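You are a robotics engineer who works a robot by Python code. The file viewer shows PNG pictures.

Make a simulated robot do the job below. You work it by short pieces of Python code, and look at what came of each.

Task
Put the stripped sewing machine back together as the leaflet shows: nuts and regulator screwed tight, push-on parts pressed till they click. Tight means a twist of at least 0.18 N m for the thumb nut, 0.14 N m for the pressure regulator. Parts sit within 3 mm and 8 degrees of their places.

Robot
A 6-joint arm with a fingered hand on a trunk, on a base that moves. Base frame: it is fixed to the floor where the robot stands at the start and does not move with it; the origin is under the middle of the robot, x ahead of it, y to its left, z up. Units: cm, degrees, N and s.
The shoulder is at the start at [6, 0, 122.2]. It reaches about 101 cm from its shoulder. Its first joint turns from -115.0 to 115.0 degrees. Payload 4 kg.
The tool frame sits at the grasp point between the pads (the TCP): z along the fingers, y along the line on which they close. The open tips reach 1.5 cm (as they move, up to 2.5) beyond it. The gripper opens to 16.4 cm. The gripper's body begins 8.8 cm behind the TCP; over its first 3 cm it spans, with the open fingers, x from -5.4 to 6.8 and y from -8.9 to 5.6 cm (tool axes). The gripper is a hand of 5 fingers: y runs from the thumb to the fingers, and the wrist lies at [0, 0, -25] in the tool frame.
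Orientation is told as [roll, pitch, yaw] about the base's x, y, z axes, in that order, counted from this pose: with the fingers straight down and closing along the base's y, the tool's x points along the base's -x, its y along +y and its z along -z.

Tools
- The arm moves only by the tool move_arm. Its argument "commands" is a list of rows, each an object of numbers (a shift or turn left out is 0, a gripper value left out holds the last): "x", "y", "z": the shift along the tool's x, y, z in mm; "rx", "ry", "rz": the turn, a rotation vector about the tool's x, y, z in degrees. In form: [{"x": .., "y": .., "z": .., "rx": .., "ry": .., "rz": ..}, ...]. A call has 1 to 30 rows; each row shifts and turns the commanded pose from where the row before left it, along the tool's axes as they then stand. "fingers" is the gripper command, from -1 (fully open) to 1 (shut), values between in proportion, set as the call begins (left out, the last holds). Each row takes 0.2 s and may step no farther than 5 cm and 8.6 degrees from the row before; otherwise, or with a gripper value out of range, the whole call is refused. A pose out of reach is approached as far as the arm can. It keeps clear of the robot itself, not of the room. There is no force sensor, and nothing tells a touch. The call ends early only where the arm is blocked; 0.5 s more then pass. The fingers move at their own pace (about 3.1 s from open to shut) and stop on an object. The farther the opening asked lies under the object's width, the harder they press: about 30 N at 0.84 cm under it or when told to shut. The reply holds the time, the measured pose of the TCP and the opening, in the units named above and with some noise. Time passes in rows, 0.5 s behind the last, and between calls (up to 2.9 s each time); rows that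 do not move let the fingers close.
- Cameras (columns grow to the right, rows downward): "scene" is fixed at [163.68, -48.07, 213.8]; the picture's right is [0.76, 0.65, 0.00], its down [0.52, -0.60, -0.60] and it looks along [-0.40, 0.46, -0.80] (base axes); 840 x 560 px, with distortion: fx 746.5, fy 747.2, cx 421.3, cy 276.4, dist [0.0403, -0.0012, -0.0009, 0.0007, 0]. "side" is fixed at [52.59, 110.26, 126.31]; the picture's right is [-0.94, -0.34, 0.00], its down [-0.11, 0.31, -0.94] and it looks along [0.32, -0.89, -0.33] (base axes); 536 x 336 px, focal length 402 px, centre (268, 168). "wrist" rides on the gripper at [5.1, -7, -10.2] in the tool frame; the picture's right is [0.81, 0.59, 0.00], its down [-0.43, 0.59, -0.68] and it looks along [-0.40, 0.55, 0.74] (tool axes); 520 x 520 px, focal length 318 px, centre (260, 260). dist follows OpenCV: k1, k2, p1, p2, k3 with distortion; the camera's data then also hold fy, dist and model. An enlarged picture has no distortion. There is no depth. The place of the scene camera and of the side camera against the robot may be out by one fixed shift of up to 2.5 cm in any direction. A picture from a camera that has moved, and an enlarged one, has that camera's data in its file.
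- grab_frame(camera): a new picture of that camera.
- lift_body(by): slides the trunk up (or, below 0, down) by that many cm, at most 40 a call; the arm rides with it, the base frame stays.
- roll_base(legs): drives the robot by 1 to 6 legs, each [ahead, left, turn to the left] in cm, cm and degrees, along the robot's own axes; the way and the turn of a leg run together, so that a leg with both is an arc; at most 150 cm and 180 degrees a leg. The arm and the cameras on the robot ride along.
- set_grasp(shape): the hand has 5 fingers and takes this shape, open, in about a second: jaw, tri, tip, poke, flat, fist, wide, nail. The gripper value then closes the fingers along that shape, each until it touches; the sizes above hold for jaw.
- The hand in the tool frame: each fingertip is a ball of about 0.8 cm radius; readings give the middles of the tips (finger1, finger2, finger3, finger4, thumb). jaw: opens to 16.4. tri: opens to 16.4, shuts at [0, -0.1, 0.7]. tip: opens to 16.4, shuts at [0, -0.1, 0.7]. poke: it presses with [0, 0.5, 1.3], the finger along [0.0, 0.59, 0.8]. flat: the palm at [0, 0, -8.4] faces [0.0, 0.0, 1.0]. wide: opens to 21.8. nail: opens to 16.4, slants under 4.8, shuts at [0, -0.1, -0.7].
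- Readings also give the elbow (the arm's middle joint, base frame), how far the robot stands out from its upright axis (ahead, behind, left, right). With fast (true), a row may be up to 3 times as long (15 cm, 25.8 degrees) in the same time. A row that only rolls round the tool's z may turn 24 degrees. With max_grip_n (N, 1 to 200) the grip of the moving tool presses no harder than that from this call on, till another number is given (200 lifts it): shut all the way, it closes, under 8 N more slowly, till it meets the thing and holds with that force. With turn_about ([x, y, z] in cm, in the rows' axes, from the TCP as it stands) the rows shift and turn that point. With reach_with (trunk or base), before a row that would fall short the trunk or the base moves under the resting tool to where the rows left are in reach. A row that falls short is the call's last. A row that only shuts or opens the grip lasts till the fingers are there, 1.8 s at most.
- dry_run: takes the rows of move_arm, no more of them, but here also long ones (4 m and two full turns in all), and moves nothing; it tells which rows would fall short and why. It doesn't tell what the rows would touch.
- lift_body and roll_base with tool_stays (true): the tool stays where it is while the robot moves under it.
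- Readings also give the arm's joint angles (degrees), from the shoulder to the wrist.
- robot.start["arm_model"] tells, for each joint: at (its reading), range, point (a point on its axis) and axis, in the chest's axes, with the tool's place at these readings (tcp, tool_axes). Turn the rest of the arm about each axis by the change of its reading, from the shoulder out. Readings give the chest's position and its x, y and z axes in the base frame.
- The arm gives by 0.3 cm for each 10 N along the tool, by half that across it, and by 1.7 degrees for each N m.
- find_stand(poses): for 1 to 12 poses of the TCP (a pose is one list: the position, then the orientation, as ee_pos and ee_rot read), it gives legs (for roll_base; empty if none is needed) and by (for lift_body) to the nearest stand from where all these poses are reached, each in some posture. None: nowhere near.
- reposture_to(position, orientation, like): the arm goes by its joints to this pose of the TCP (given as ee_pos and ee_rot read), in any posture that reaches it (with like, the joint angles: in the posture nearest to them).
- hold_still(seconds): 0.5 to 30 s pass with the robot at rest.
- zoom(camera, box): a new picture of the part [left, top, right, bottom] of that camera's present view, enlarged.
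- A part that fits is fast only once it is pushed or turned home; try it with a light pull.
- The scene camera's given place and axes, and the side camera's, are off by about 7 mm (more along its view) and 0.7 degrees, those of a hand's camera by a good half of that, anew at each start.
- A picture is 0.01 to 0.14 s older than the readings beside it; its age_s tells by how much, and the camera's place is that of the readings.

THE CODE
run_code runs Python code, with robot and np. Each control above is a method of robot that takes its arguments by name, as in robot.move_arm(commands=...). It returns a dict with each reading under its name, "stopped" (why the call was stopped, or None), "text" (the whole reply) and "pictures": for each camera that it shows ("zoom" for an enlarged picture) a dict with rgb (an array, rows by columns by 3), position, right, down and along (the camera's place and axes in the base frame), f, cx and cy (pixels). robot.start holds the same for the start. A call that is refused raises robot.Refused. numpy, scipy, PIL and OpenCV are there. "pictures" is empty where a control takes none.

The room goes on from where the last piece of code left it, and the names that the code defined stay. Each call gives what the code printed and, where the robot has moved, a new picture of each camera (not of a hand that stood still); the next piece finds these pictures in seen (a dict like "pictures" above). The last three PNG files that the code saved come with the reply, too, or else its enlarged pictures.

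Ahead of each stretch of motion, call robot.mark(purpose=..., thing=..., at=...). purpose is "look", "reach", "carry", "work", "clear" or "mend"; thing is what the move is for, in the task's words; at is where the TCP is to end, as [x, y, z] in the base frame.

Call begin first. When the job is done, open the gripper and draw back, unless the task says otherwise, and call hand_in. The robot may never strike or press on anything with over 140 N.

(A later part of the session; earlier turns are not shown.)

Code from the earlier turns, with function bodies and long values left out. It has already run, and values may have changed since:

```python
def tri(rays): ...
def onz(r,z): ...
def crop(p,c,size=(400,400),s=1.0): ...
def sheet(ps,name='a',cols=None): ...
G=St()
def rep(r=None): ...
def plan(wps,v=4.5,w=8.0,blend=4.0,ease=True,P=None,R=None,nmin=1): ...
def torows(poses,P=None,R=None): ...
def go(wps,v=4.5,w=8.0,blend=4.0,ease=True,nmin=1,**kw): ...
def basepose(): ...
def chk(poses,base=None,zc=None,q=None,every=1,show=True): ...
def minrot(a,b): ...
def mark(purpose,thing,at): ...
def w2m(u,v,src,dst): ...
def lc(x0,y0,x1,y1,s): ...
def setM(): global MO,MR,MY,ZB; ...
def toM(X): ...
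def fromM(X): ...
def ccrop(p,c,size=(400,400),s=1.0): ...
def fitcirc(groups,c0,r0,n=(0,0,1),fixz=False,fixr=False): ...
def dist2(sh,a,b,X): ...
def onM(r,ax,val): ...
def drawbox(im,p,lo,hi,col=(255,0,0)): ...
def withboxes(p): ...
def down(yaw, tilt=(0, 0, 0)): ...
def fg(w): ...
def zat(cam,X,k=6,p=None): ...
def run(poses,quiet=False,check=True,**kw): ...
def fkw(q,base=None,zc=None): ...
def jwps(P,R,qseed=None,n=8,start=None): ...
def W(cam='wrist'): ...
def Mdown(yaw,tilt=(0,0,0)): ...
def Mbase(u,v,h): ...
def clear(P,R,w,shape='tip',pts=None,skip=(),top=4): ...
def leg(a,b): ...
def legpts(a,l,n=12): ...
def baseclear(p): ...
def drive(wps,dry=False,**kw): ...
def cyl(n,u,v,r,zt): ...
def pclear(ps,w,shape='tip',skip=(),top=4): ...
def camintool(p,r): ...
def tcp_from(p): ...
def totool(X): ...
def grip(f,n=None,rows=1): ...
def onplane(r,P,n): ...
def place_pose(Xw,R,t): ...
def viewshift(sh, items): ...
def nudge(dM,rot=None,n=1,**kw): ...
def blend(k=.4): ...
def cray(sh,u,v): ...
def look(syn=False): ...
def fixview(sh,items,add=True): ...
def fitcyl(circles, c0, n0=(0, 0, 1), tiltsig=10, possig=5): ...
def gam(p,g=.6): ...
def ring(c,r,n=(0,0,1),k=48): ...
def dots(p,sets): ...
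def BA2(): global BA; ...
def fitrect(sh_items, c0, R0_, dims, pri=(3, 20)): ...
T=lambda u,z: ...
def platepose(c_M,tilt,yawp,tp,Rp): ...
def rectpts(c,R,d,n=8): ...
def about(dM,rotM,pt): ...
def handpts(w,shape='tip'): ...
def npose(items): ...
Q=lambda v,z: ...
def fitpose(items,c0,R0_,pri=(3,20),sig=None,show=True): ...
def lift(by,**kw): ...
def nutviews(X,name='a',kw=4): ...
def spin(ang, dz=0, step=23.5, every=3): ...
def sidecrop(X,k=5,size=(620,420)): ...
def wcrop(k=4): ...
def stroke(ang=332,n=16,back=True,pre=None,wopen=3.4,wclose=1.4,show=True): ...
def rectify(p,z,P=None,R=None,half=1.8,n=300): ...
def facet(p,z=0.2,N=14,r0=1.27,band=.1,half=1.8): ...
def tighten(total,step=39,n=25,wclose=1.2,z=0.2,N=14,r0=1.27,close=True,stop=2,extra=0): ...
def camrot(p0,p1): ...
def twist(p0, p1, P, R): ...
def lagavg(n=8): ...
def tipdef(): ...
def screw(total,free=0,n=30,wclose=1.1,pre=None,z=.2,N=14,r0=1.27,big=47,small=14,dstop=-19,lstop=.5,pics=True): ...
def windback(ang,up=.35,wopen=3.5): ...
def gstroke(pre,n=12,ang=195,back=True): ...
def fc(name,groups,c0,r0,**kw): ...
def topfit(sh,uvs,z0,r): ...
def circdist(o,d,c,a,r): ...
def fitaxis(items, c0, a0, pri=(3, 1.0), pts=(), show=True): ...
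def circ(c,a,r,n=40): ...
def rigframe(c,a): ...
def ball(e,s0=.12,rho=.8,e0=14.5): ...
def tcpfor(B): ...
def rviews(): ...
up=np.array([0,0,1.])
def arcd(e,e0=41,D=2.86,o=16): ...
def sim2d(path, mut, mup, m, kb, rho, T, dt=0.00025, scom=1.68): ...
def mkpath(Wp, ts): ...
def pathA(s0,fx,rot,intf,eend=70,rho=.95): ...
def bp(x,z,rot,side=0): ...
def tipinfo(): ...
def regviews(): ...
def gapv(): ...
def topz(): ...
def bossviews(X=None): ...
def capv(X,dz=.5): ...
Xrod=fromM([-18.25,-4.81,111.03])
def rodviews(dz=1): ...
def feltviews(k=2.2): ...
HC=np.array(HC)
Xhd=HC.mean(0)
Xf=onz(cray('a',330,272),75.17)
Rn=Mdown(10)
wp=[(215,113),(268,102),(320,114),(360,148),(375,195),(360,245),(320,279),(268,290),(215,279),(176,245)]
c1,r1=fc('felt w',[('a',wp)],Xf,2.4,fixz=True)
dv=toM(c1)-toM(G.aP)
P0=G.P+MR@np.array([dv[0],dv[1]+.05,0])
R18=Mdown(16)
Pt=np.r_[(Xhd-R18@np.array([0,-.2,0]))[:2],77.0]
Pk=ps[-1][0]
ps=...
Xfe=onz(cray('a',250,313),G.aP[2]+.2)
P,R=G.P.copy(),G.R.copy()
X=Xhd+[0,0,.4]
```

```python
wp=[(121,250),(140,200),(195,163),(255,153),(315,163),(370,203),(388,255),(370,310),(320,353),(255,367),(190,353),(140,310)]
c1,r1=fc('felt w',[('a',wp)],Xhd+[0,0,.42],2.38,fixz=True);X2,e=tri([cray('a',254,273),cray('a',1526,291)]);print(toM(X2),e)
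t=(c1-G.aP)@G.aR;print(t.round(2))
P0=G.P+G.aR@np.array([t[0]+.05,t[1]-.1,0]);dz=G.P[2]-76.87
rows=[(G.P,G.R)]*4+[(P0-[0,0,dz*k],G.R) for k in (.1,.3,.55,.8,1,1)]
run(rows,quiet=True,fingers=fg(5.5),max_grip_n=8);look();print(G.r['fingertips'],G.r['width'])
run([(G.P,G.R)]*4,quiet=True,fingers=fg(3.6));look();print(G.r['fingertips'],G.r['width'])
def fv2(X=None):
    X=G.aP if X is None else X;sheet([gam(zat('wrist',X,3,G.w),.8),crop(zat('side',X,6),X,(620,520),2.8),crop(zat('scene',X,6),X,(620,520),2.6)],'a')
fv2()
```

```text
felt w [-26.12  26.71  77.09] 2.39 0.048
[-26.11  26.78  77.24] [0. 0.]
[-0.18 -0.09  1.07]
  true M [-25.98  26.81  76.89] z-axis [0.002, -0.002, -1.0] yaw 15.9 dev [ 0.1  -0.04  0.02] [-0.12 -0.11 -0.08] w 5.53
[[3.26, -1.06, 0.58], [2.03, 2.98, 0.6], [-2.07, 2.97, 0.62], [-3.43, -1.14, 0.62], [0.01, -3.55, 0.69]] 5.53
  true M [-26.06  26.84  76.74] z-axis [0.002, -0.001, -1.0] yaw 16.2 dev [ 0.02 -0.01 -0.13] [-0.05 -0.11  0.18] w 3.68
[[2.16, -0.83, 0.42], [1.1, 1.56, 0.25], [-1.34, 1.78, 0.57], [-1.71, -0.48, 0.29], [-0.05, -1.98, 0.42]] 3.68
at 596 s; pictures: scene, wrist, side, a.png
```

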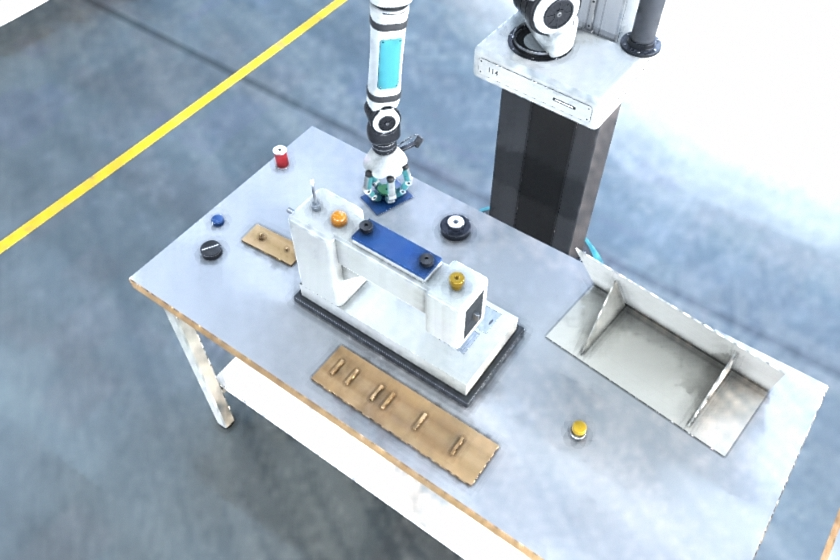

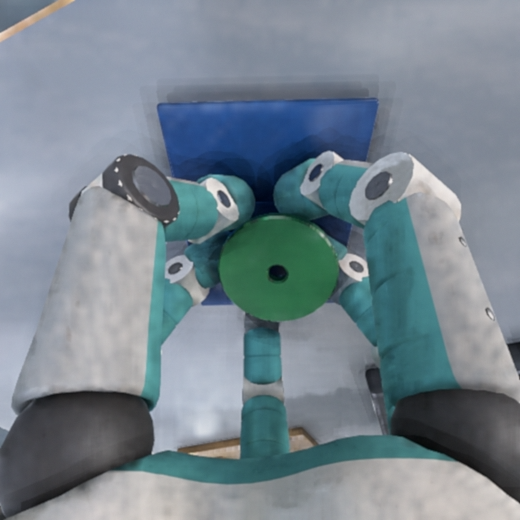

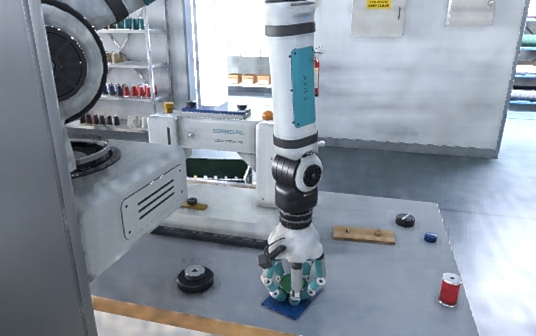

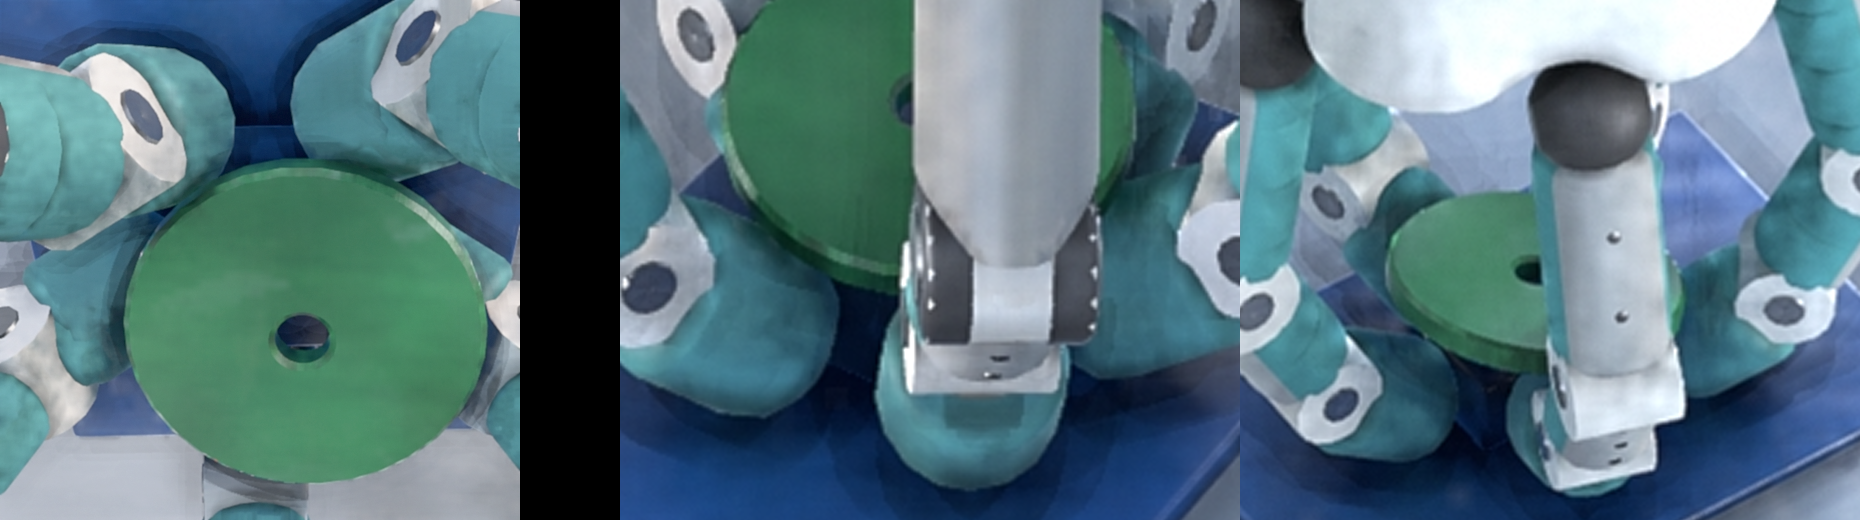

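```python
run([(G.P,G.R)]*2,quiet=True,max_grip_n=1);look();t=np.array(G.r['fingertips']);print(t,np.hypot(t[:,0],t[:,1]).round(2),G.r['width']);fv2()
```

```text
true M [-26.01  26.8   76.92] z-axis [0.0, -0.002, -1.0] yaw 15.9 dev [ 0.07 -0.05  0.05] [-0.09 -0.   -0.06] w 3.51
[[ 2.41 -0.77  0.58]
 [ 1.39  2.1   0.59]
 [-1.5   1.97  0.64]
 [-2.42 -0.73  0.62]
 [ 0.   -2.49  0.64]] [2.53 2.52 2.48 2.53 2.49] 3.51
at 597 s; pictures: scene, wrist, side, a.png
```

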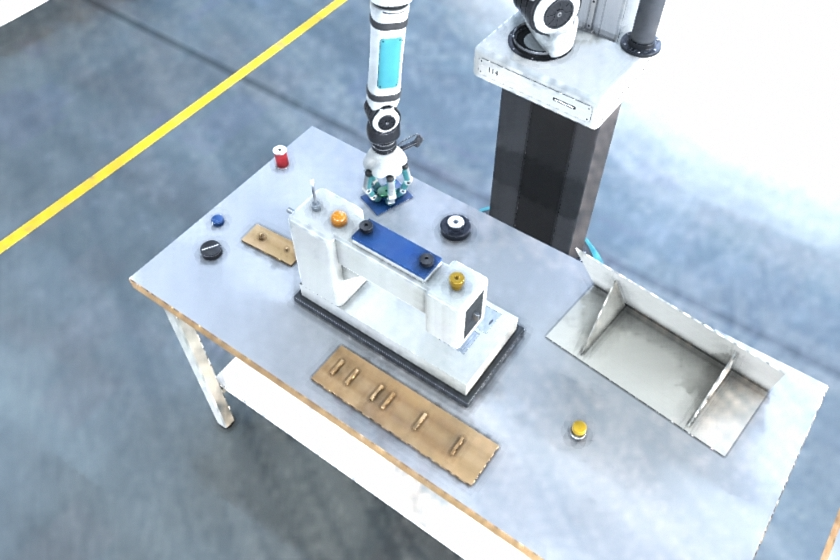

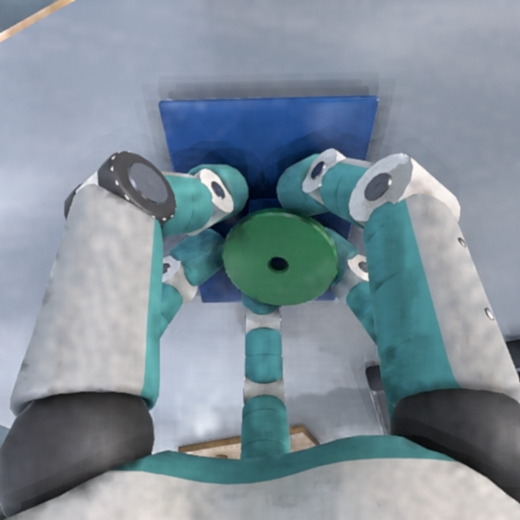

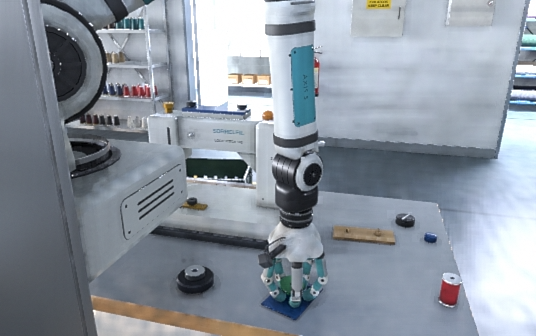

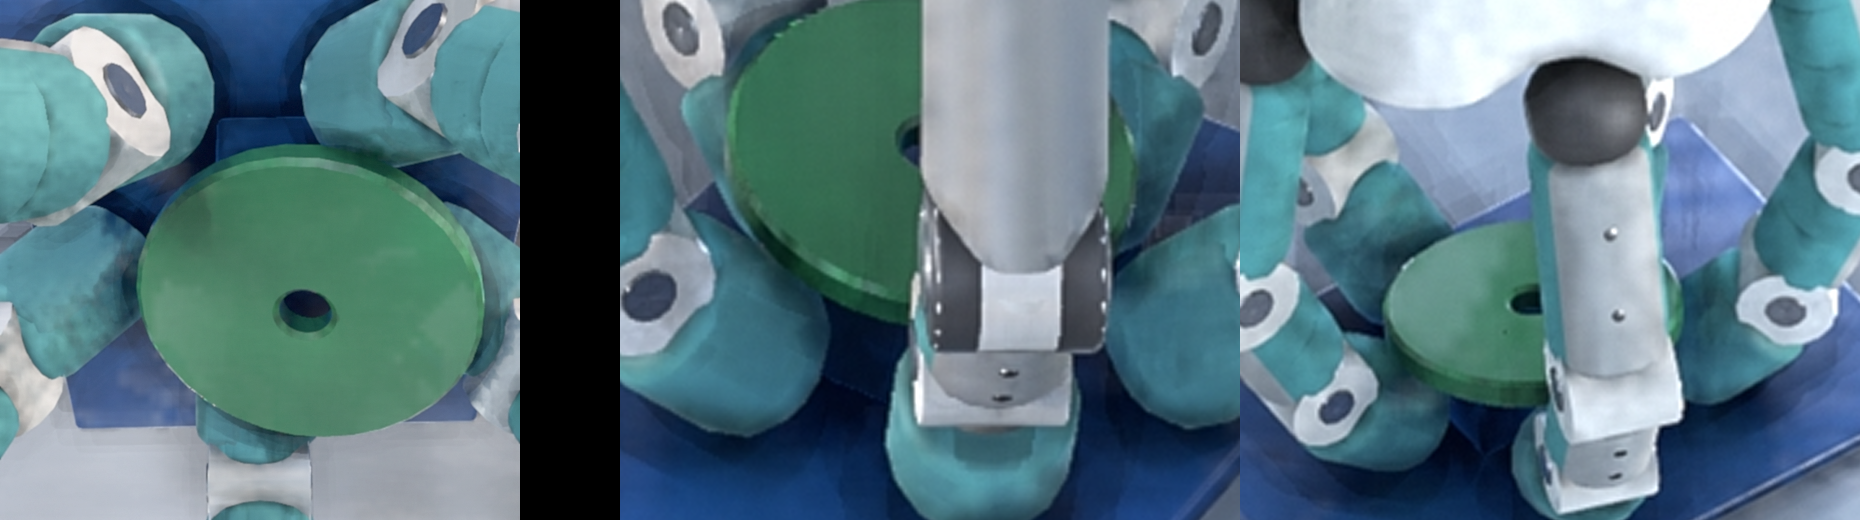

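```python
c,a=fitaxis([('a',[(140,290),(153,228),(203,178),(280,160),(360,172),(428,215),(472,280),(478,340),(440,395),(380,428),(320,436),(240,418),(175,370),(148,325)],0,2.36),
 ('a',[(1388,305),(1410,258),(1460,230),(1530,222),(1410,345),(1470,372),(1540,382)],0,2.36),('a',[(735,130),(750,70),(800,22),(760,205),(820,255),(900,283)],0,2.36)],G.aP+[0,0,.9],up,pri=(3,1),pts=[('a',(305,313),0)])
ct=(c-G.aP)@G.aR;at=a@G.aR;print(ct.round(2),at.round(2))
rim=circ(c-.4*a,a,2.4,36);rt=(rim-G.aP)@G.aR
for nm,tp in zip(('f1','f2','f3','f4','th'),np.array(G.r['fingertips'])):
    i=np.argmin(np.abs((np.arctan2(rt[:,1],rt[:,0])-np.arctan2(tp[1],tp[0])+np.pi)%(2*np.pi)-np.pi));print(nm,'rim r %.2f z %.2f'%(np.hypot(*rt[i,:2]),rt[i,2]),'world z %.2f'%rim[i,2])
print('lowest',toM(rim[np.argmin(rim[:,2])]))
```

```text
axis c [-25.58  26.32  77.68] dir [-0.142, 0.16, 0.977] azim 131.5 elev 77.7 res 0.112
[ 0.28  0.58 -0.76] [-0.09 -0.19 -0.98]
f1 rim r 2.43 z -0.31 world z 77.23
f2 rim r 3.07 z -0.88 world z 77.80
f3 rim r 2.69 z -0.51 world z 77.44
f4 rim r 1.83 z 0.04 world z 76.88
th rim r 1.65 z 0.13 world z 76.79
lowest [-26.97  28.1   76.78]
at 597 s; pictures: none, as the robot has not moved
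```

```python
run([(G.P,G.R)]*3,quiet=True,fingers=fg(5.3));look();print(G.r['fingertips'],G.r['width']);fv2()
```

```text
true M [-26.    26.8   76.91] z-axis [0.0, -0.001, -1.0] yaw 16.0 dev [ 0.08 -0.05  0.04] [-0.06 -0.   -0.04] w 5.66
[[3.44, -1.06, 0.59], [1.85, 2.66, 0.61], [-2.1, 2.92, 0.55], [-3.2, -1.02, 0.7], [0.01, -3.6, 0.61]] 5.66
at 598 s; pictures: scene, wrist, side, a.png
```

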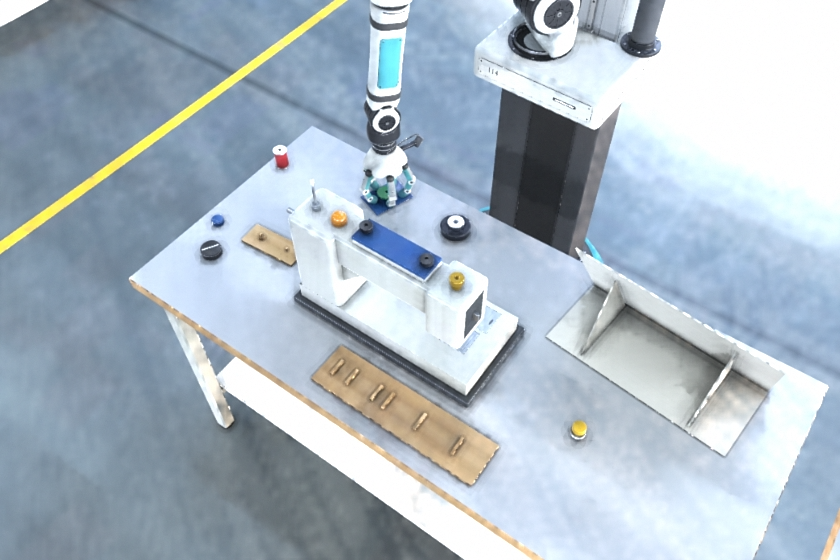

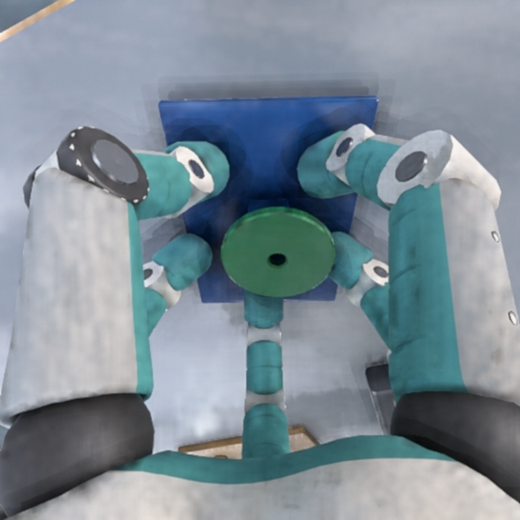

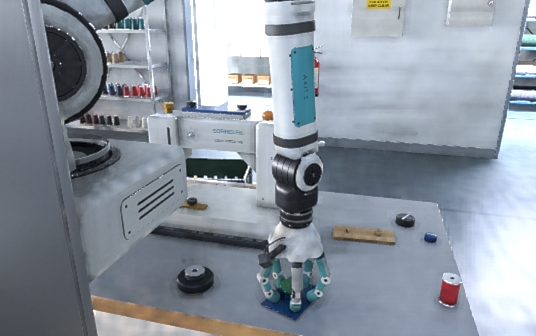

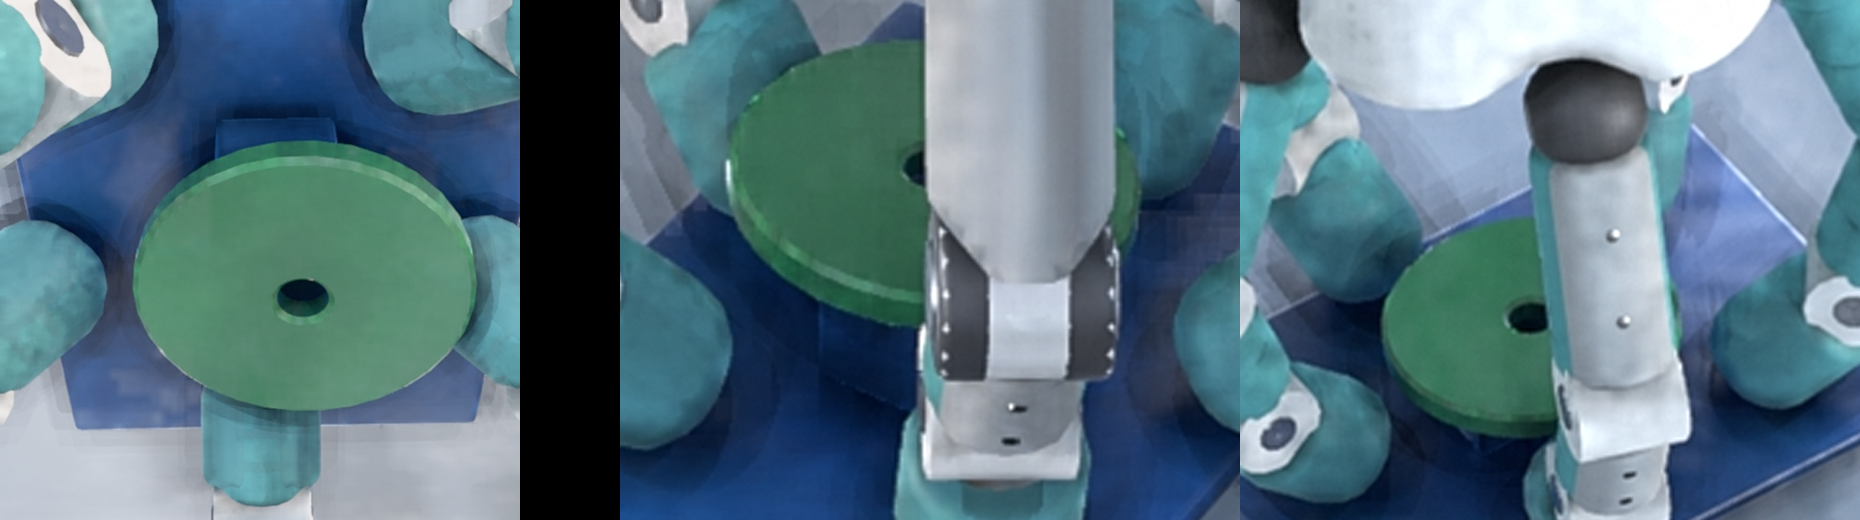

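```python
def feltfit(items,hole):
    c,a=fitaxis([('a',it,0,2.36) for it in items],G.aP+[0,0,.4],up,pri=(3,1),pts=[('a',h,0) for h in hole])
    ct=(c-G.aP)@G.aR;at=a@G.aR;print('tool',ct.round(2),at.round(2))
    rim=circ(c-.4*a,a,2.4,72);rt=(rim-G.aP)@G.aR
    for nm,tp in zip(('f1','f2','f3','f4','th'),np.array(G.r['fingertips'])):
        i=np.argmin(np.abs((np.arctan2(rt[:,1],rt[:,0])-np.arctan2(tp[1],tp[0])+np.pi)%(2*np.pi)-np.pi));print(nm,'tip r %.2f'%np.hypot(*tp[:2]),'rim r %.2f z %.2f'%(np.hypot(*rt[i,:2]),rt[i,2]),'world z %.2f'%rim[i,2])
    return c,a
c,a=feltfit([[(136,285),(150,232),(200,183),(300,158),(400,182),(450,225),(473,285),(455,345),(400,392),(305,410),(215,394),(160,350)],[(1385,325),(1405,270),(1460,230),(1520,219),(1400,378),(1450,410),(1540,422)],[(733,165),(755,100),(820,58),(900,42),(760,232),(830,277),(910,297)]],[(303,301),(1530,315)])
hc=np.array([onz(cray('a',*p),75.1) for p in [(217,119),(334,119)]]);print(toM(hc[0]),toM(hc[1]),[toM(h) for h in HC])
```

```text
axis c [-25.59  26.21  77.26] dir [-0.01, 0.037, 0.999] azim 106.0 elev 87.8 res 0.085
tool [ 0.23  0.67 -0.35] [-0.   -0.04 -1.  ]
f1 tip r 3.60 rim r 2.31 z 0.10 world z 76.81
f2 tip r 3.24 rim r 3.09 z -0.02 world z 76.93
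f3 tip r 3.60 rim r 2.75 z -0.01 world z 76.92
f4 tip r 3.36 rim r 1.91 z 0.09 world z 76.82
th tip r 3.60 rim r 1.70 z 0.13 world z 76.77
[-26.16  28.12  75.1 ] [-24.55  27.51  75.1 ] [array([-25.62,  25.21,  76.66]), array([-27.18,  25.68,  76.74]), array([-26.27,  28.59,  76.65]), array([-24.74,  28.1 ,  76.62])]
at 598 s; pictures: none, as the robot has not moved
```

```python
d_=G.aR@np.array([.27,.58,0]);P0=G.P+d_
run([(G.P+d_*.3+[0,0,.2],G.R),(P0+[0,0,.2],G.R),(P0,G.R)],quiet=True);look()
run([(G.P,G.R)]*6,quiet=True,fingers=fg(3.6),max_grip_n=2);look();print(G.r['fingertips'],G.r['width']);fv2()
```

```text
true M [-25.55  26.31  76.83] z-axis [0.003, -0.001, -1.0] yaw 16.1 dev [ 0.11 -0.05 -0.04] [-0.07 -0.15  0.14] w 5.62
  true M [-25.61  26.38  76.88] z-axis [0.002, 0.004, -1.0] yaw 16.1 dev [0.04 0.01 0.01] [ 0.25 -0.11  0.06] w 4.87
[[2.93, -1.08, 0.59], [1.64, 2.35, 0.6], [-1.78, 2.5, 0.5], [-2.67, -0.88, 0.54], [-0.01, -3.29, 0.71]] 4.87
at 601 s; pictures: scene, wrist, side, a.png
```

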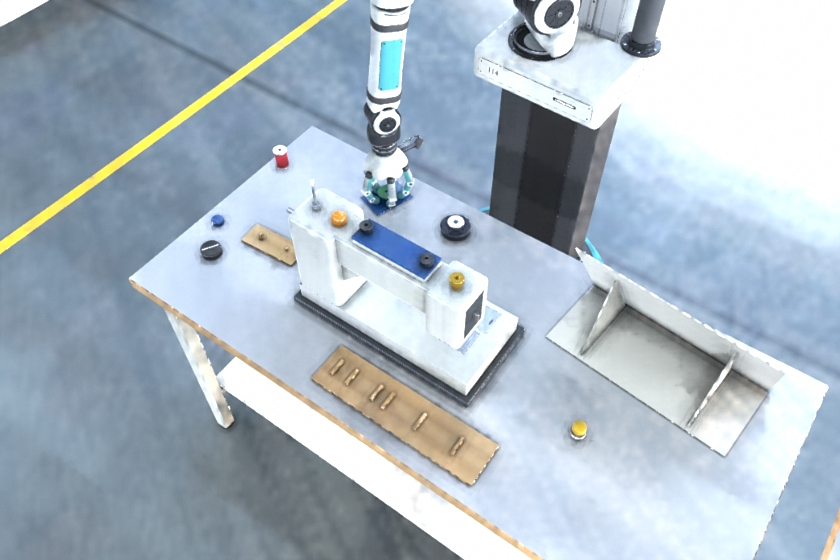

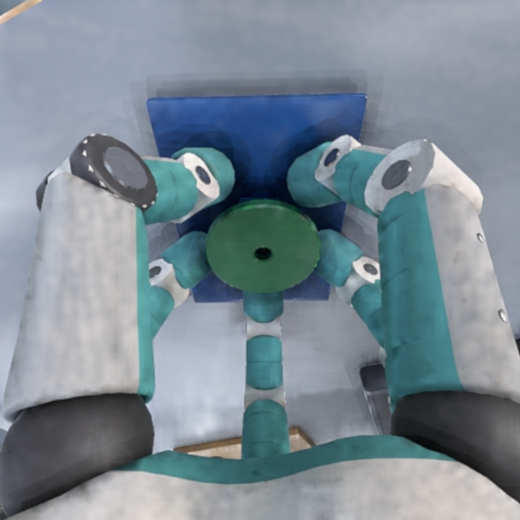

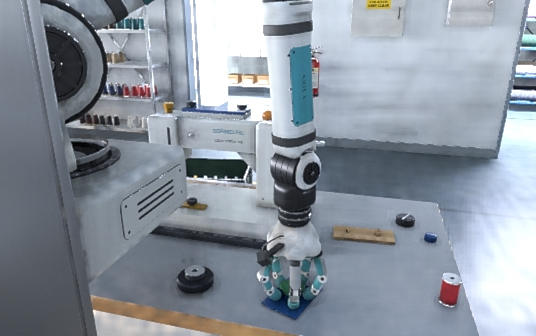

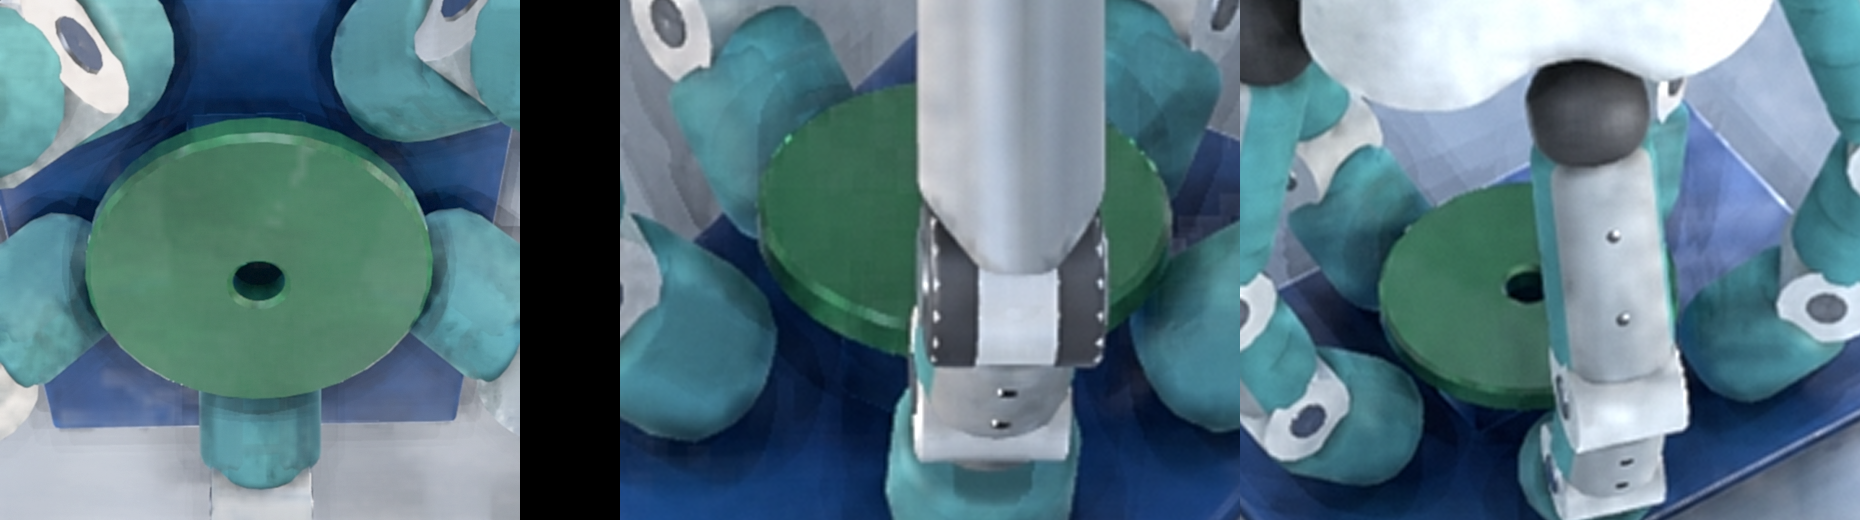

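```python
G.r=robot.hold_still(seconds=1.0);look();t=np.array(G.r['fingertips']);print(np.hypot(t[:,0],t[:,1]).round(2),t[:,2],G.r['width']);fv2()
```

```text
true M [-25.7   26.27  76.83] z-axis [0.002, 0.0, -1.0] yaw 16.0 dev [-0.05 -0.1  -0.04] [ 0.03 -0.13  0.01] w 4.43
[2.85 2.46 2.85 2.6  2.98] [0.67 0.5  0.56 0.59 0.58] 4.43
at 602 s; pictures: scene, wrist, side, a.png
```

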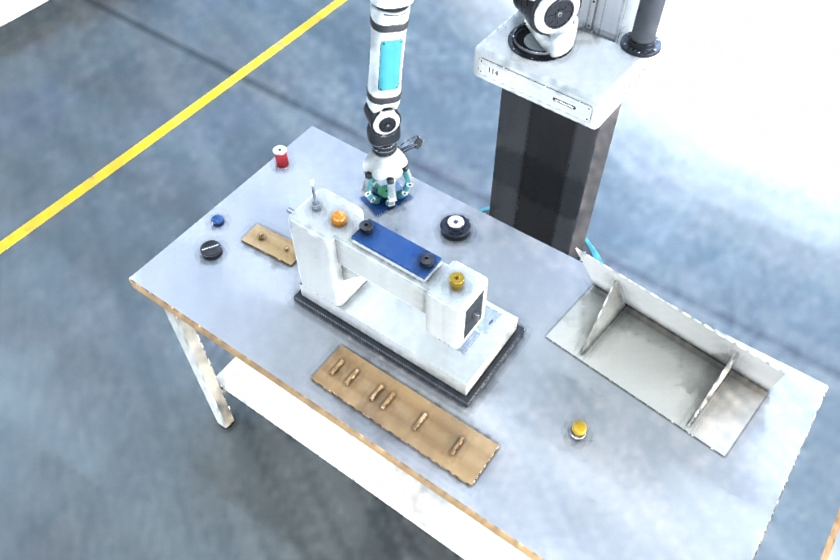

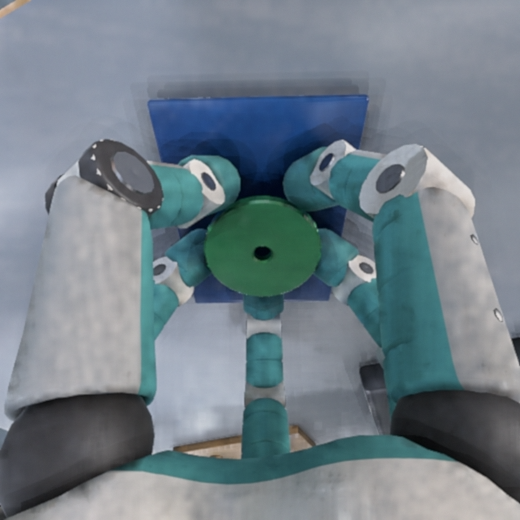

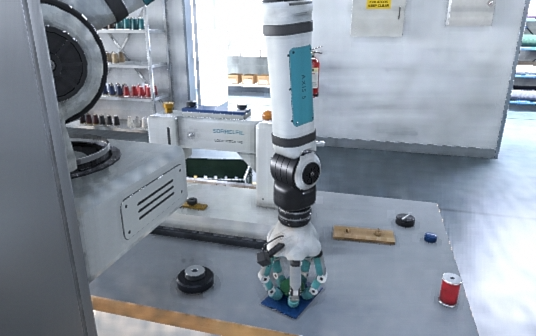

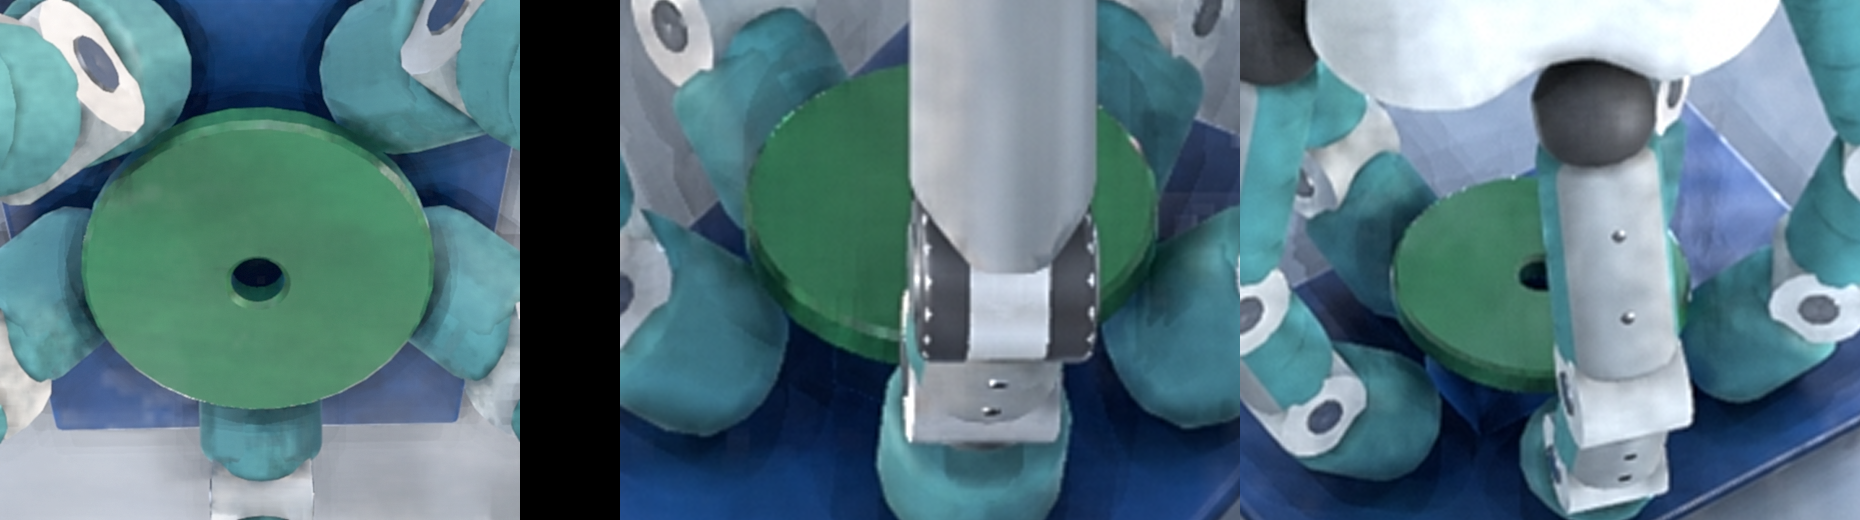

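```python
G.r=robot.hold_still(seconds=1.0);look();t=np.array(G.r['fingertips']);print(np.hypot(t[:,0],t[:,1]).round(2),t[:,2],G.r['width']);fv2()
```

```text
true M [-25.71  26.3   76.82] z-axis [0.002, 0.002, -1.0] yaw 16.0 dev [-0.05 -0.07 -0.05] [ 0.09 -0.13  0.03] w 4.34
[2.7  2.46 2.72 2.56 2.98] [0.58 0.5  0.61 0.49 0.58] 4.34
at 603 s; pictures: scene, wrist, side, a.png
```

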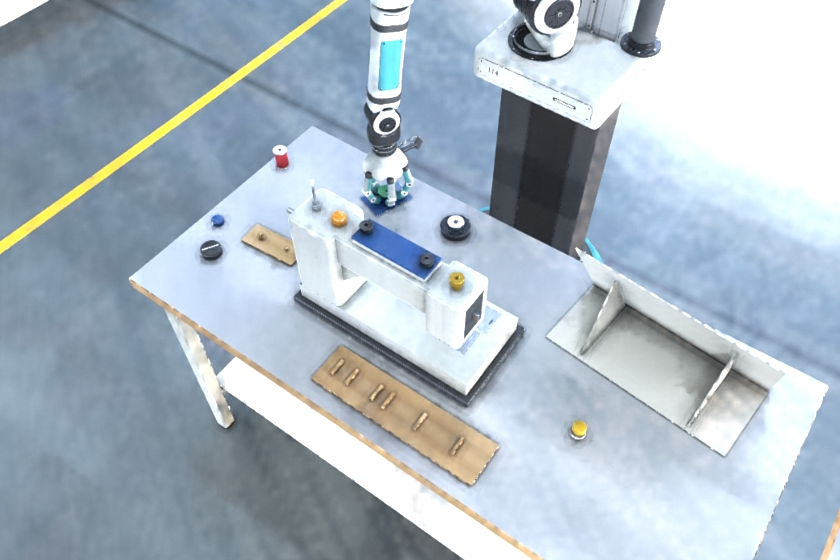

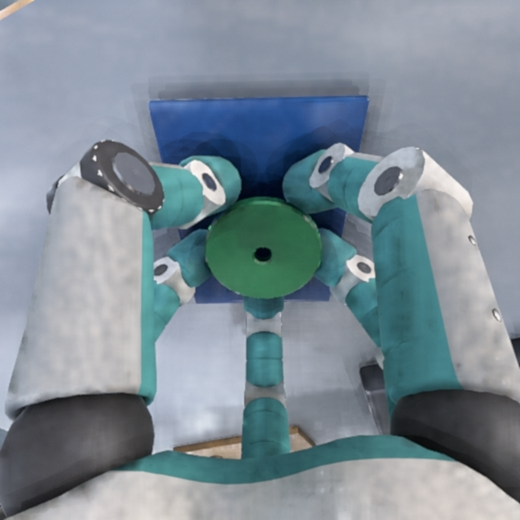

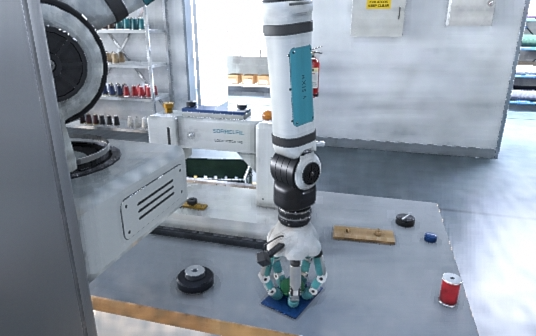

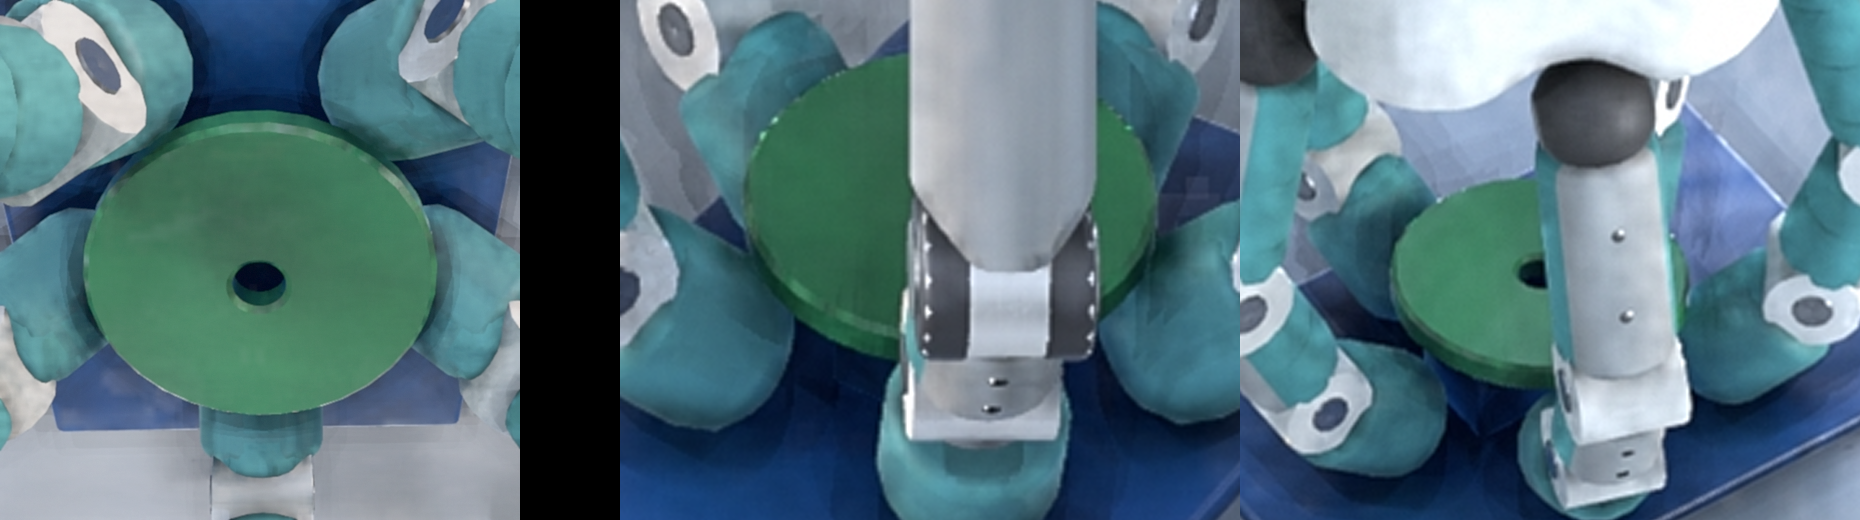

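```python
c,a=feltfit([[(88,262),(105,200),(160,148),(260,123),(360,148),(412,200),(432,262),(415,335),(355,392),(262,414),(170,392),(108,335)],[(1394,268),(1412,222),(1460,192),(1525,180),(1415,325),(1470,357),(1550,368)],[(749,185),(768,125),(820,80),(900,55),(770,255),(830,308),(895,330)]],[(259,287),(1537,272)])
```

```text
axis c [-25.68  26.41  77.42] dir [0.015, 0.143, 0.99] azim 83.8 elev 81.7 res 0.087
tool [ 0.06 -0.1  -0.6 ] [ 0.06 -0.13 -0.99]
f1 tip r 2.70 rim r 2.44 z 0.02 world z 76.81
f2 tip r 2.46 rim r 2.37 z -0.40 world z 77.23
f3 tip r 2.72 rim r 2.31 z -0.54 world z 77.36
f4 tip r 2.56 rim r 2.38 z -0.24 world z 77.05
th tip r 2.98 rim r 2.43 z 0.11 world z 76.71
at 603 s; pictures: none, as the robot has not moved
```

```python
run([(G.P+[0,0,.4],G.R)]*6,quiet=True);look();t=np.array(G.r['fingertips']);print(np.hypot(t[:,0],t[:,1]).round(2),t[:,2],G.r['width']);fv2()
```

```text
true M [-25.72  26.29  76.94] z-axis [0.002, -0.0, -1.0] yaw 15.9 dev [-0.06 -0.07 -0.33] [-0.02 -0.09 -0.06] w 3.7
[2.56 2.6  2.55 2.56 2.63] [0.69 0.69 0.6  0.49 0.53] 3.7
at 604 s; pictures: scene, wrist, side, a.png
```

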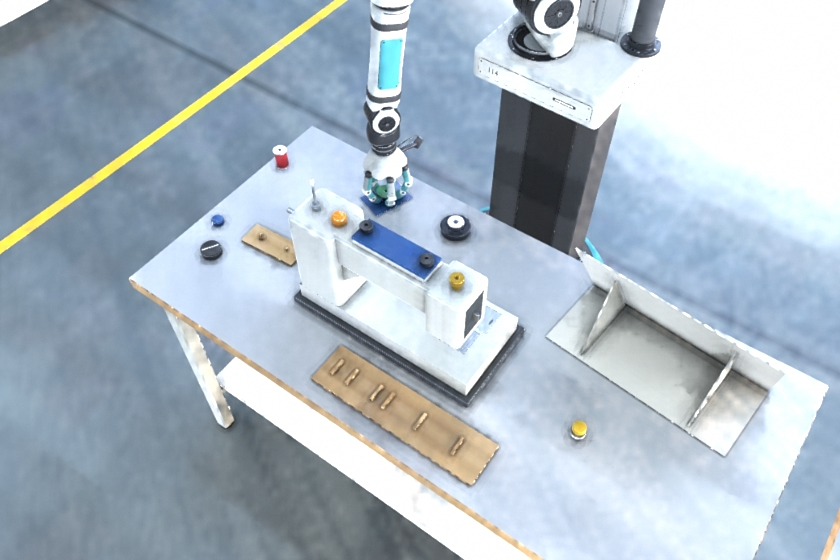

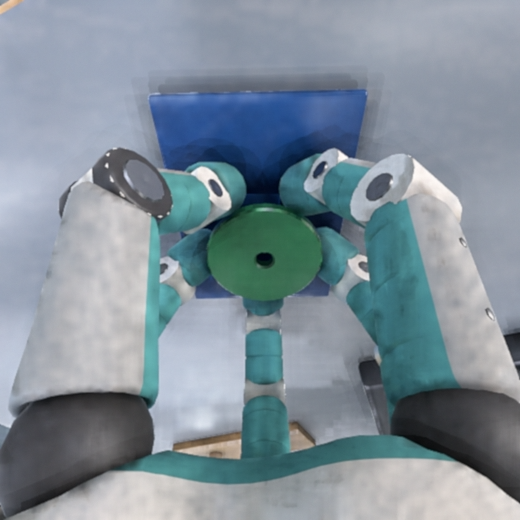

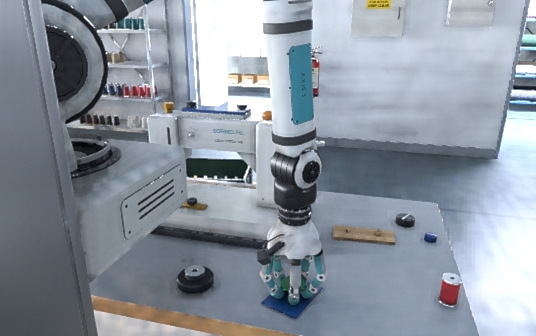

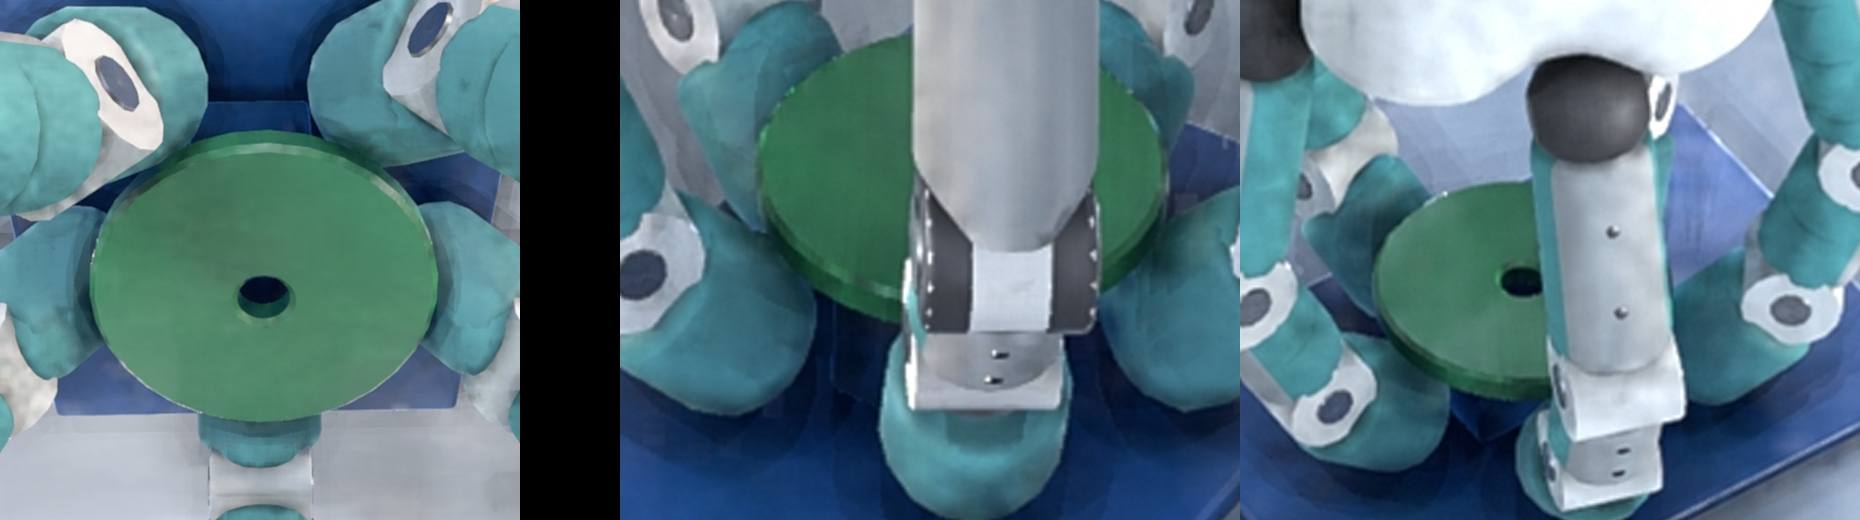

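```python
c,a=feltfit([[(95,278),(112,220),(165,168),(263,145),(362,168),(415,218),(433,280),(415,350),(355,402),(264,421),(172,402),(112,348)],[(1378,275),(1398,228),(1445,195),(1520,182),(1400,335),(1460,372),(1540,381)],[(763,165),(780,105),(835,60),(900,37),(785,228),(840,270),(900,288)]],[(263,301),(1522,281)])
```

```text
axis c [-25.74  26.12  77.61] dir [0.006, 0.078, 0.997] azim 85.9 elev 85.5 res 0.078
tool [-0.06  0.16 -0.67] [ 0.03 -0.07 -1.  ]
f1 tip r 2.56 rim r 2.27 z -0.15 world z 77.09
f2 tip r 2.60 rim r 2.51 z -0.36 world z 77.31
f3 tip r 2.55 rim r 2.59 z -0.45 world z 77.39
f4 tip r 2.56 rim r 2.39 z -0.26 world z 77.19
th tip r 2.63 rim r 2.20 z -0.10 world z 77.03
at 604 s; pictures: none, as the robot has not moved
```

```python
fT=np.array([-.06,.16,-.67]);w_ref=wcrop(3);blend(.5)
Rc=Mdown(18);Ph=np.r_[(Xrod-Rc@np.r_[fT[:2],0])[:2],111.8]
mark('carry','green felt disc',np.r_[Ph[:2],104.9])
run(plan([(G.P+MR@np.array([-.3,-1.5,5]),Mdown(17))],v=1.3),quiet=True);look();t=np.array(G.r['fingertips']);print(np.hypot(t[:,0],t[:,1]).round(2),t[:,2],G.r['width'])
w1=wcrop(3);sheet([w_ref,w1],'a')
```

```text
true M [-25.91  24.84  82.19] z-axis [0.002, 0.0, -1.0] yaw 17.0 dev [0.08 0.01 0.09] [ 0.01 -0.1   0.03] w 3.75
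[2.67 2.6  2.55 2.57 2.7 ] [0.63 0.69 0.6  0.65 0.59] 3.75
at 606 s; pictures: scene, wrist, side, a.png
```

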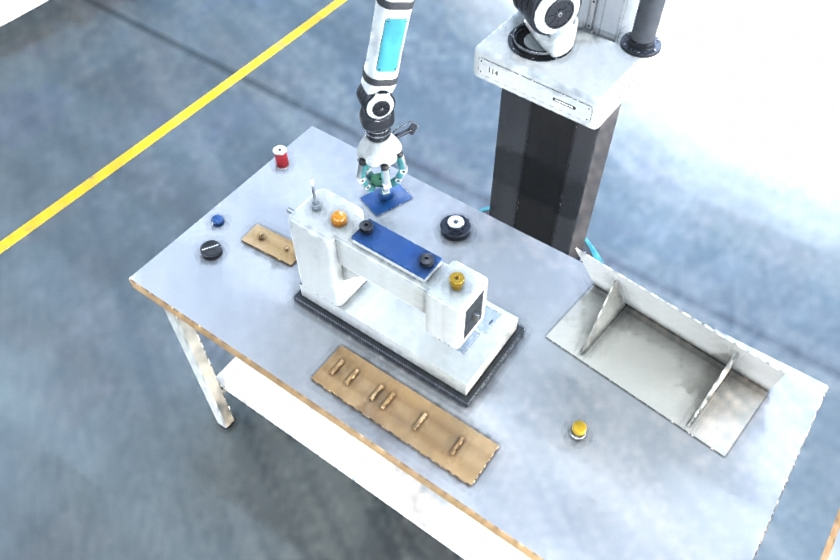

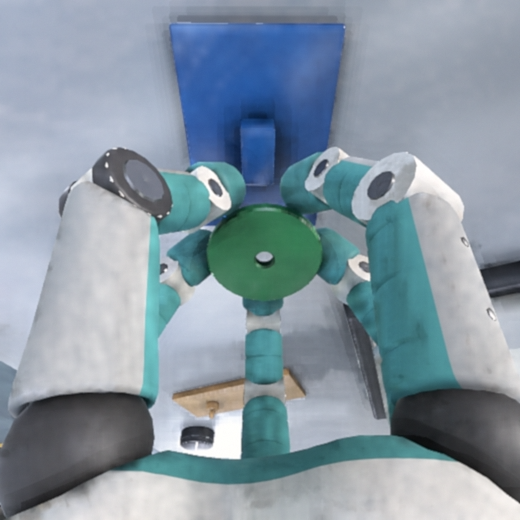

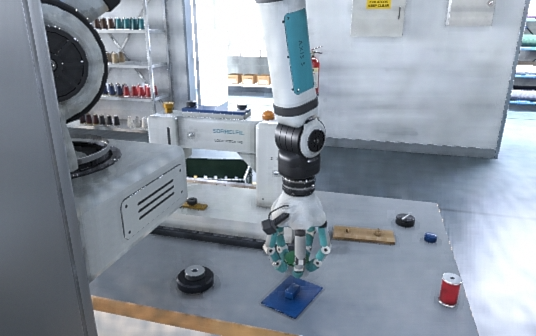

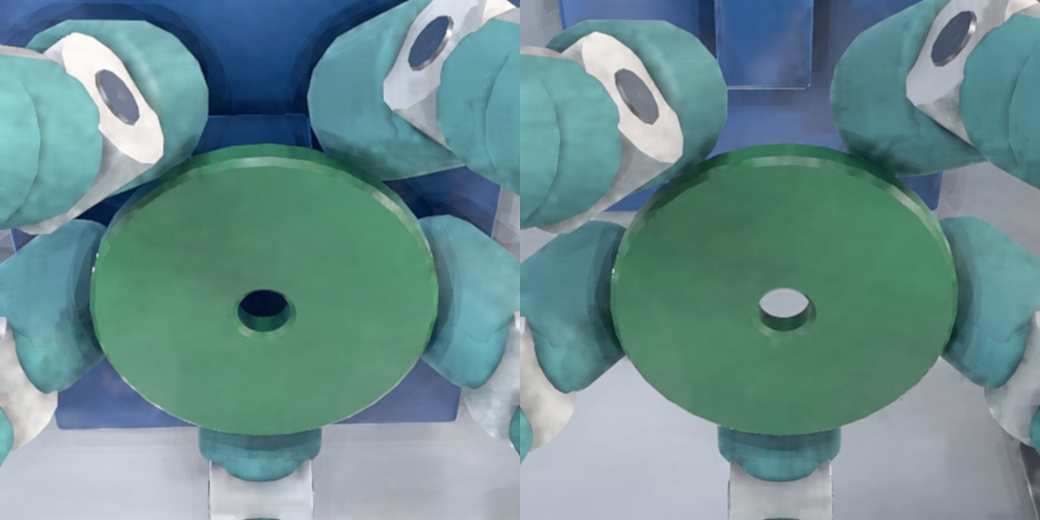

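```python
blend(.4)
ps=plan([(fromM([-25,14,100]),Rc),(fromM([-21.5,4,113.6]),Rc),(Ph+[0,0,1.8],Rc)],v=2.2,blend=7)+[(Ph+[0,0,z],Rc) for z in (1.3,.6,.3)]
pclear(ps,3.6,'jaw');run(ps,quiet=True);look();t=np.array(G.r['fingertips']);print(np.hypot(t[:,0],t[:,1]).round(2),t[:,2],G.r['width']);rodviews(.8)
```

```text
26 rows, ikerr 0.00 q end [ 11.  37.   0.  73.  -0.  69. -30.] min [ 11.  23.   0.  72.  -0.  15. -49.] max [ 31.  40.   0. 125.  -0.  71. -30.] [(0.4, 'spstud', 'f2', 25), (0.46, 'spstud', 'f3', 25), (0.56, 'spstud', 'f1', 25), (0.74, 'spstud', 'f4', 25)]
  true M [-17.98  -4.64 112.14] z-axis [0.001, 0.001, -1.0] yaw 17.9 dev [ 0.26 -0.    0.04] [ 0.08 -0.04 -0.08] w 3.75
[2.67 2.6  2.55 2.57 2.7 ] [0.63 0.69 0.6  0.65 0.59] 3.75
at 611 s; pictures: scene, wrist, side, a.png
```

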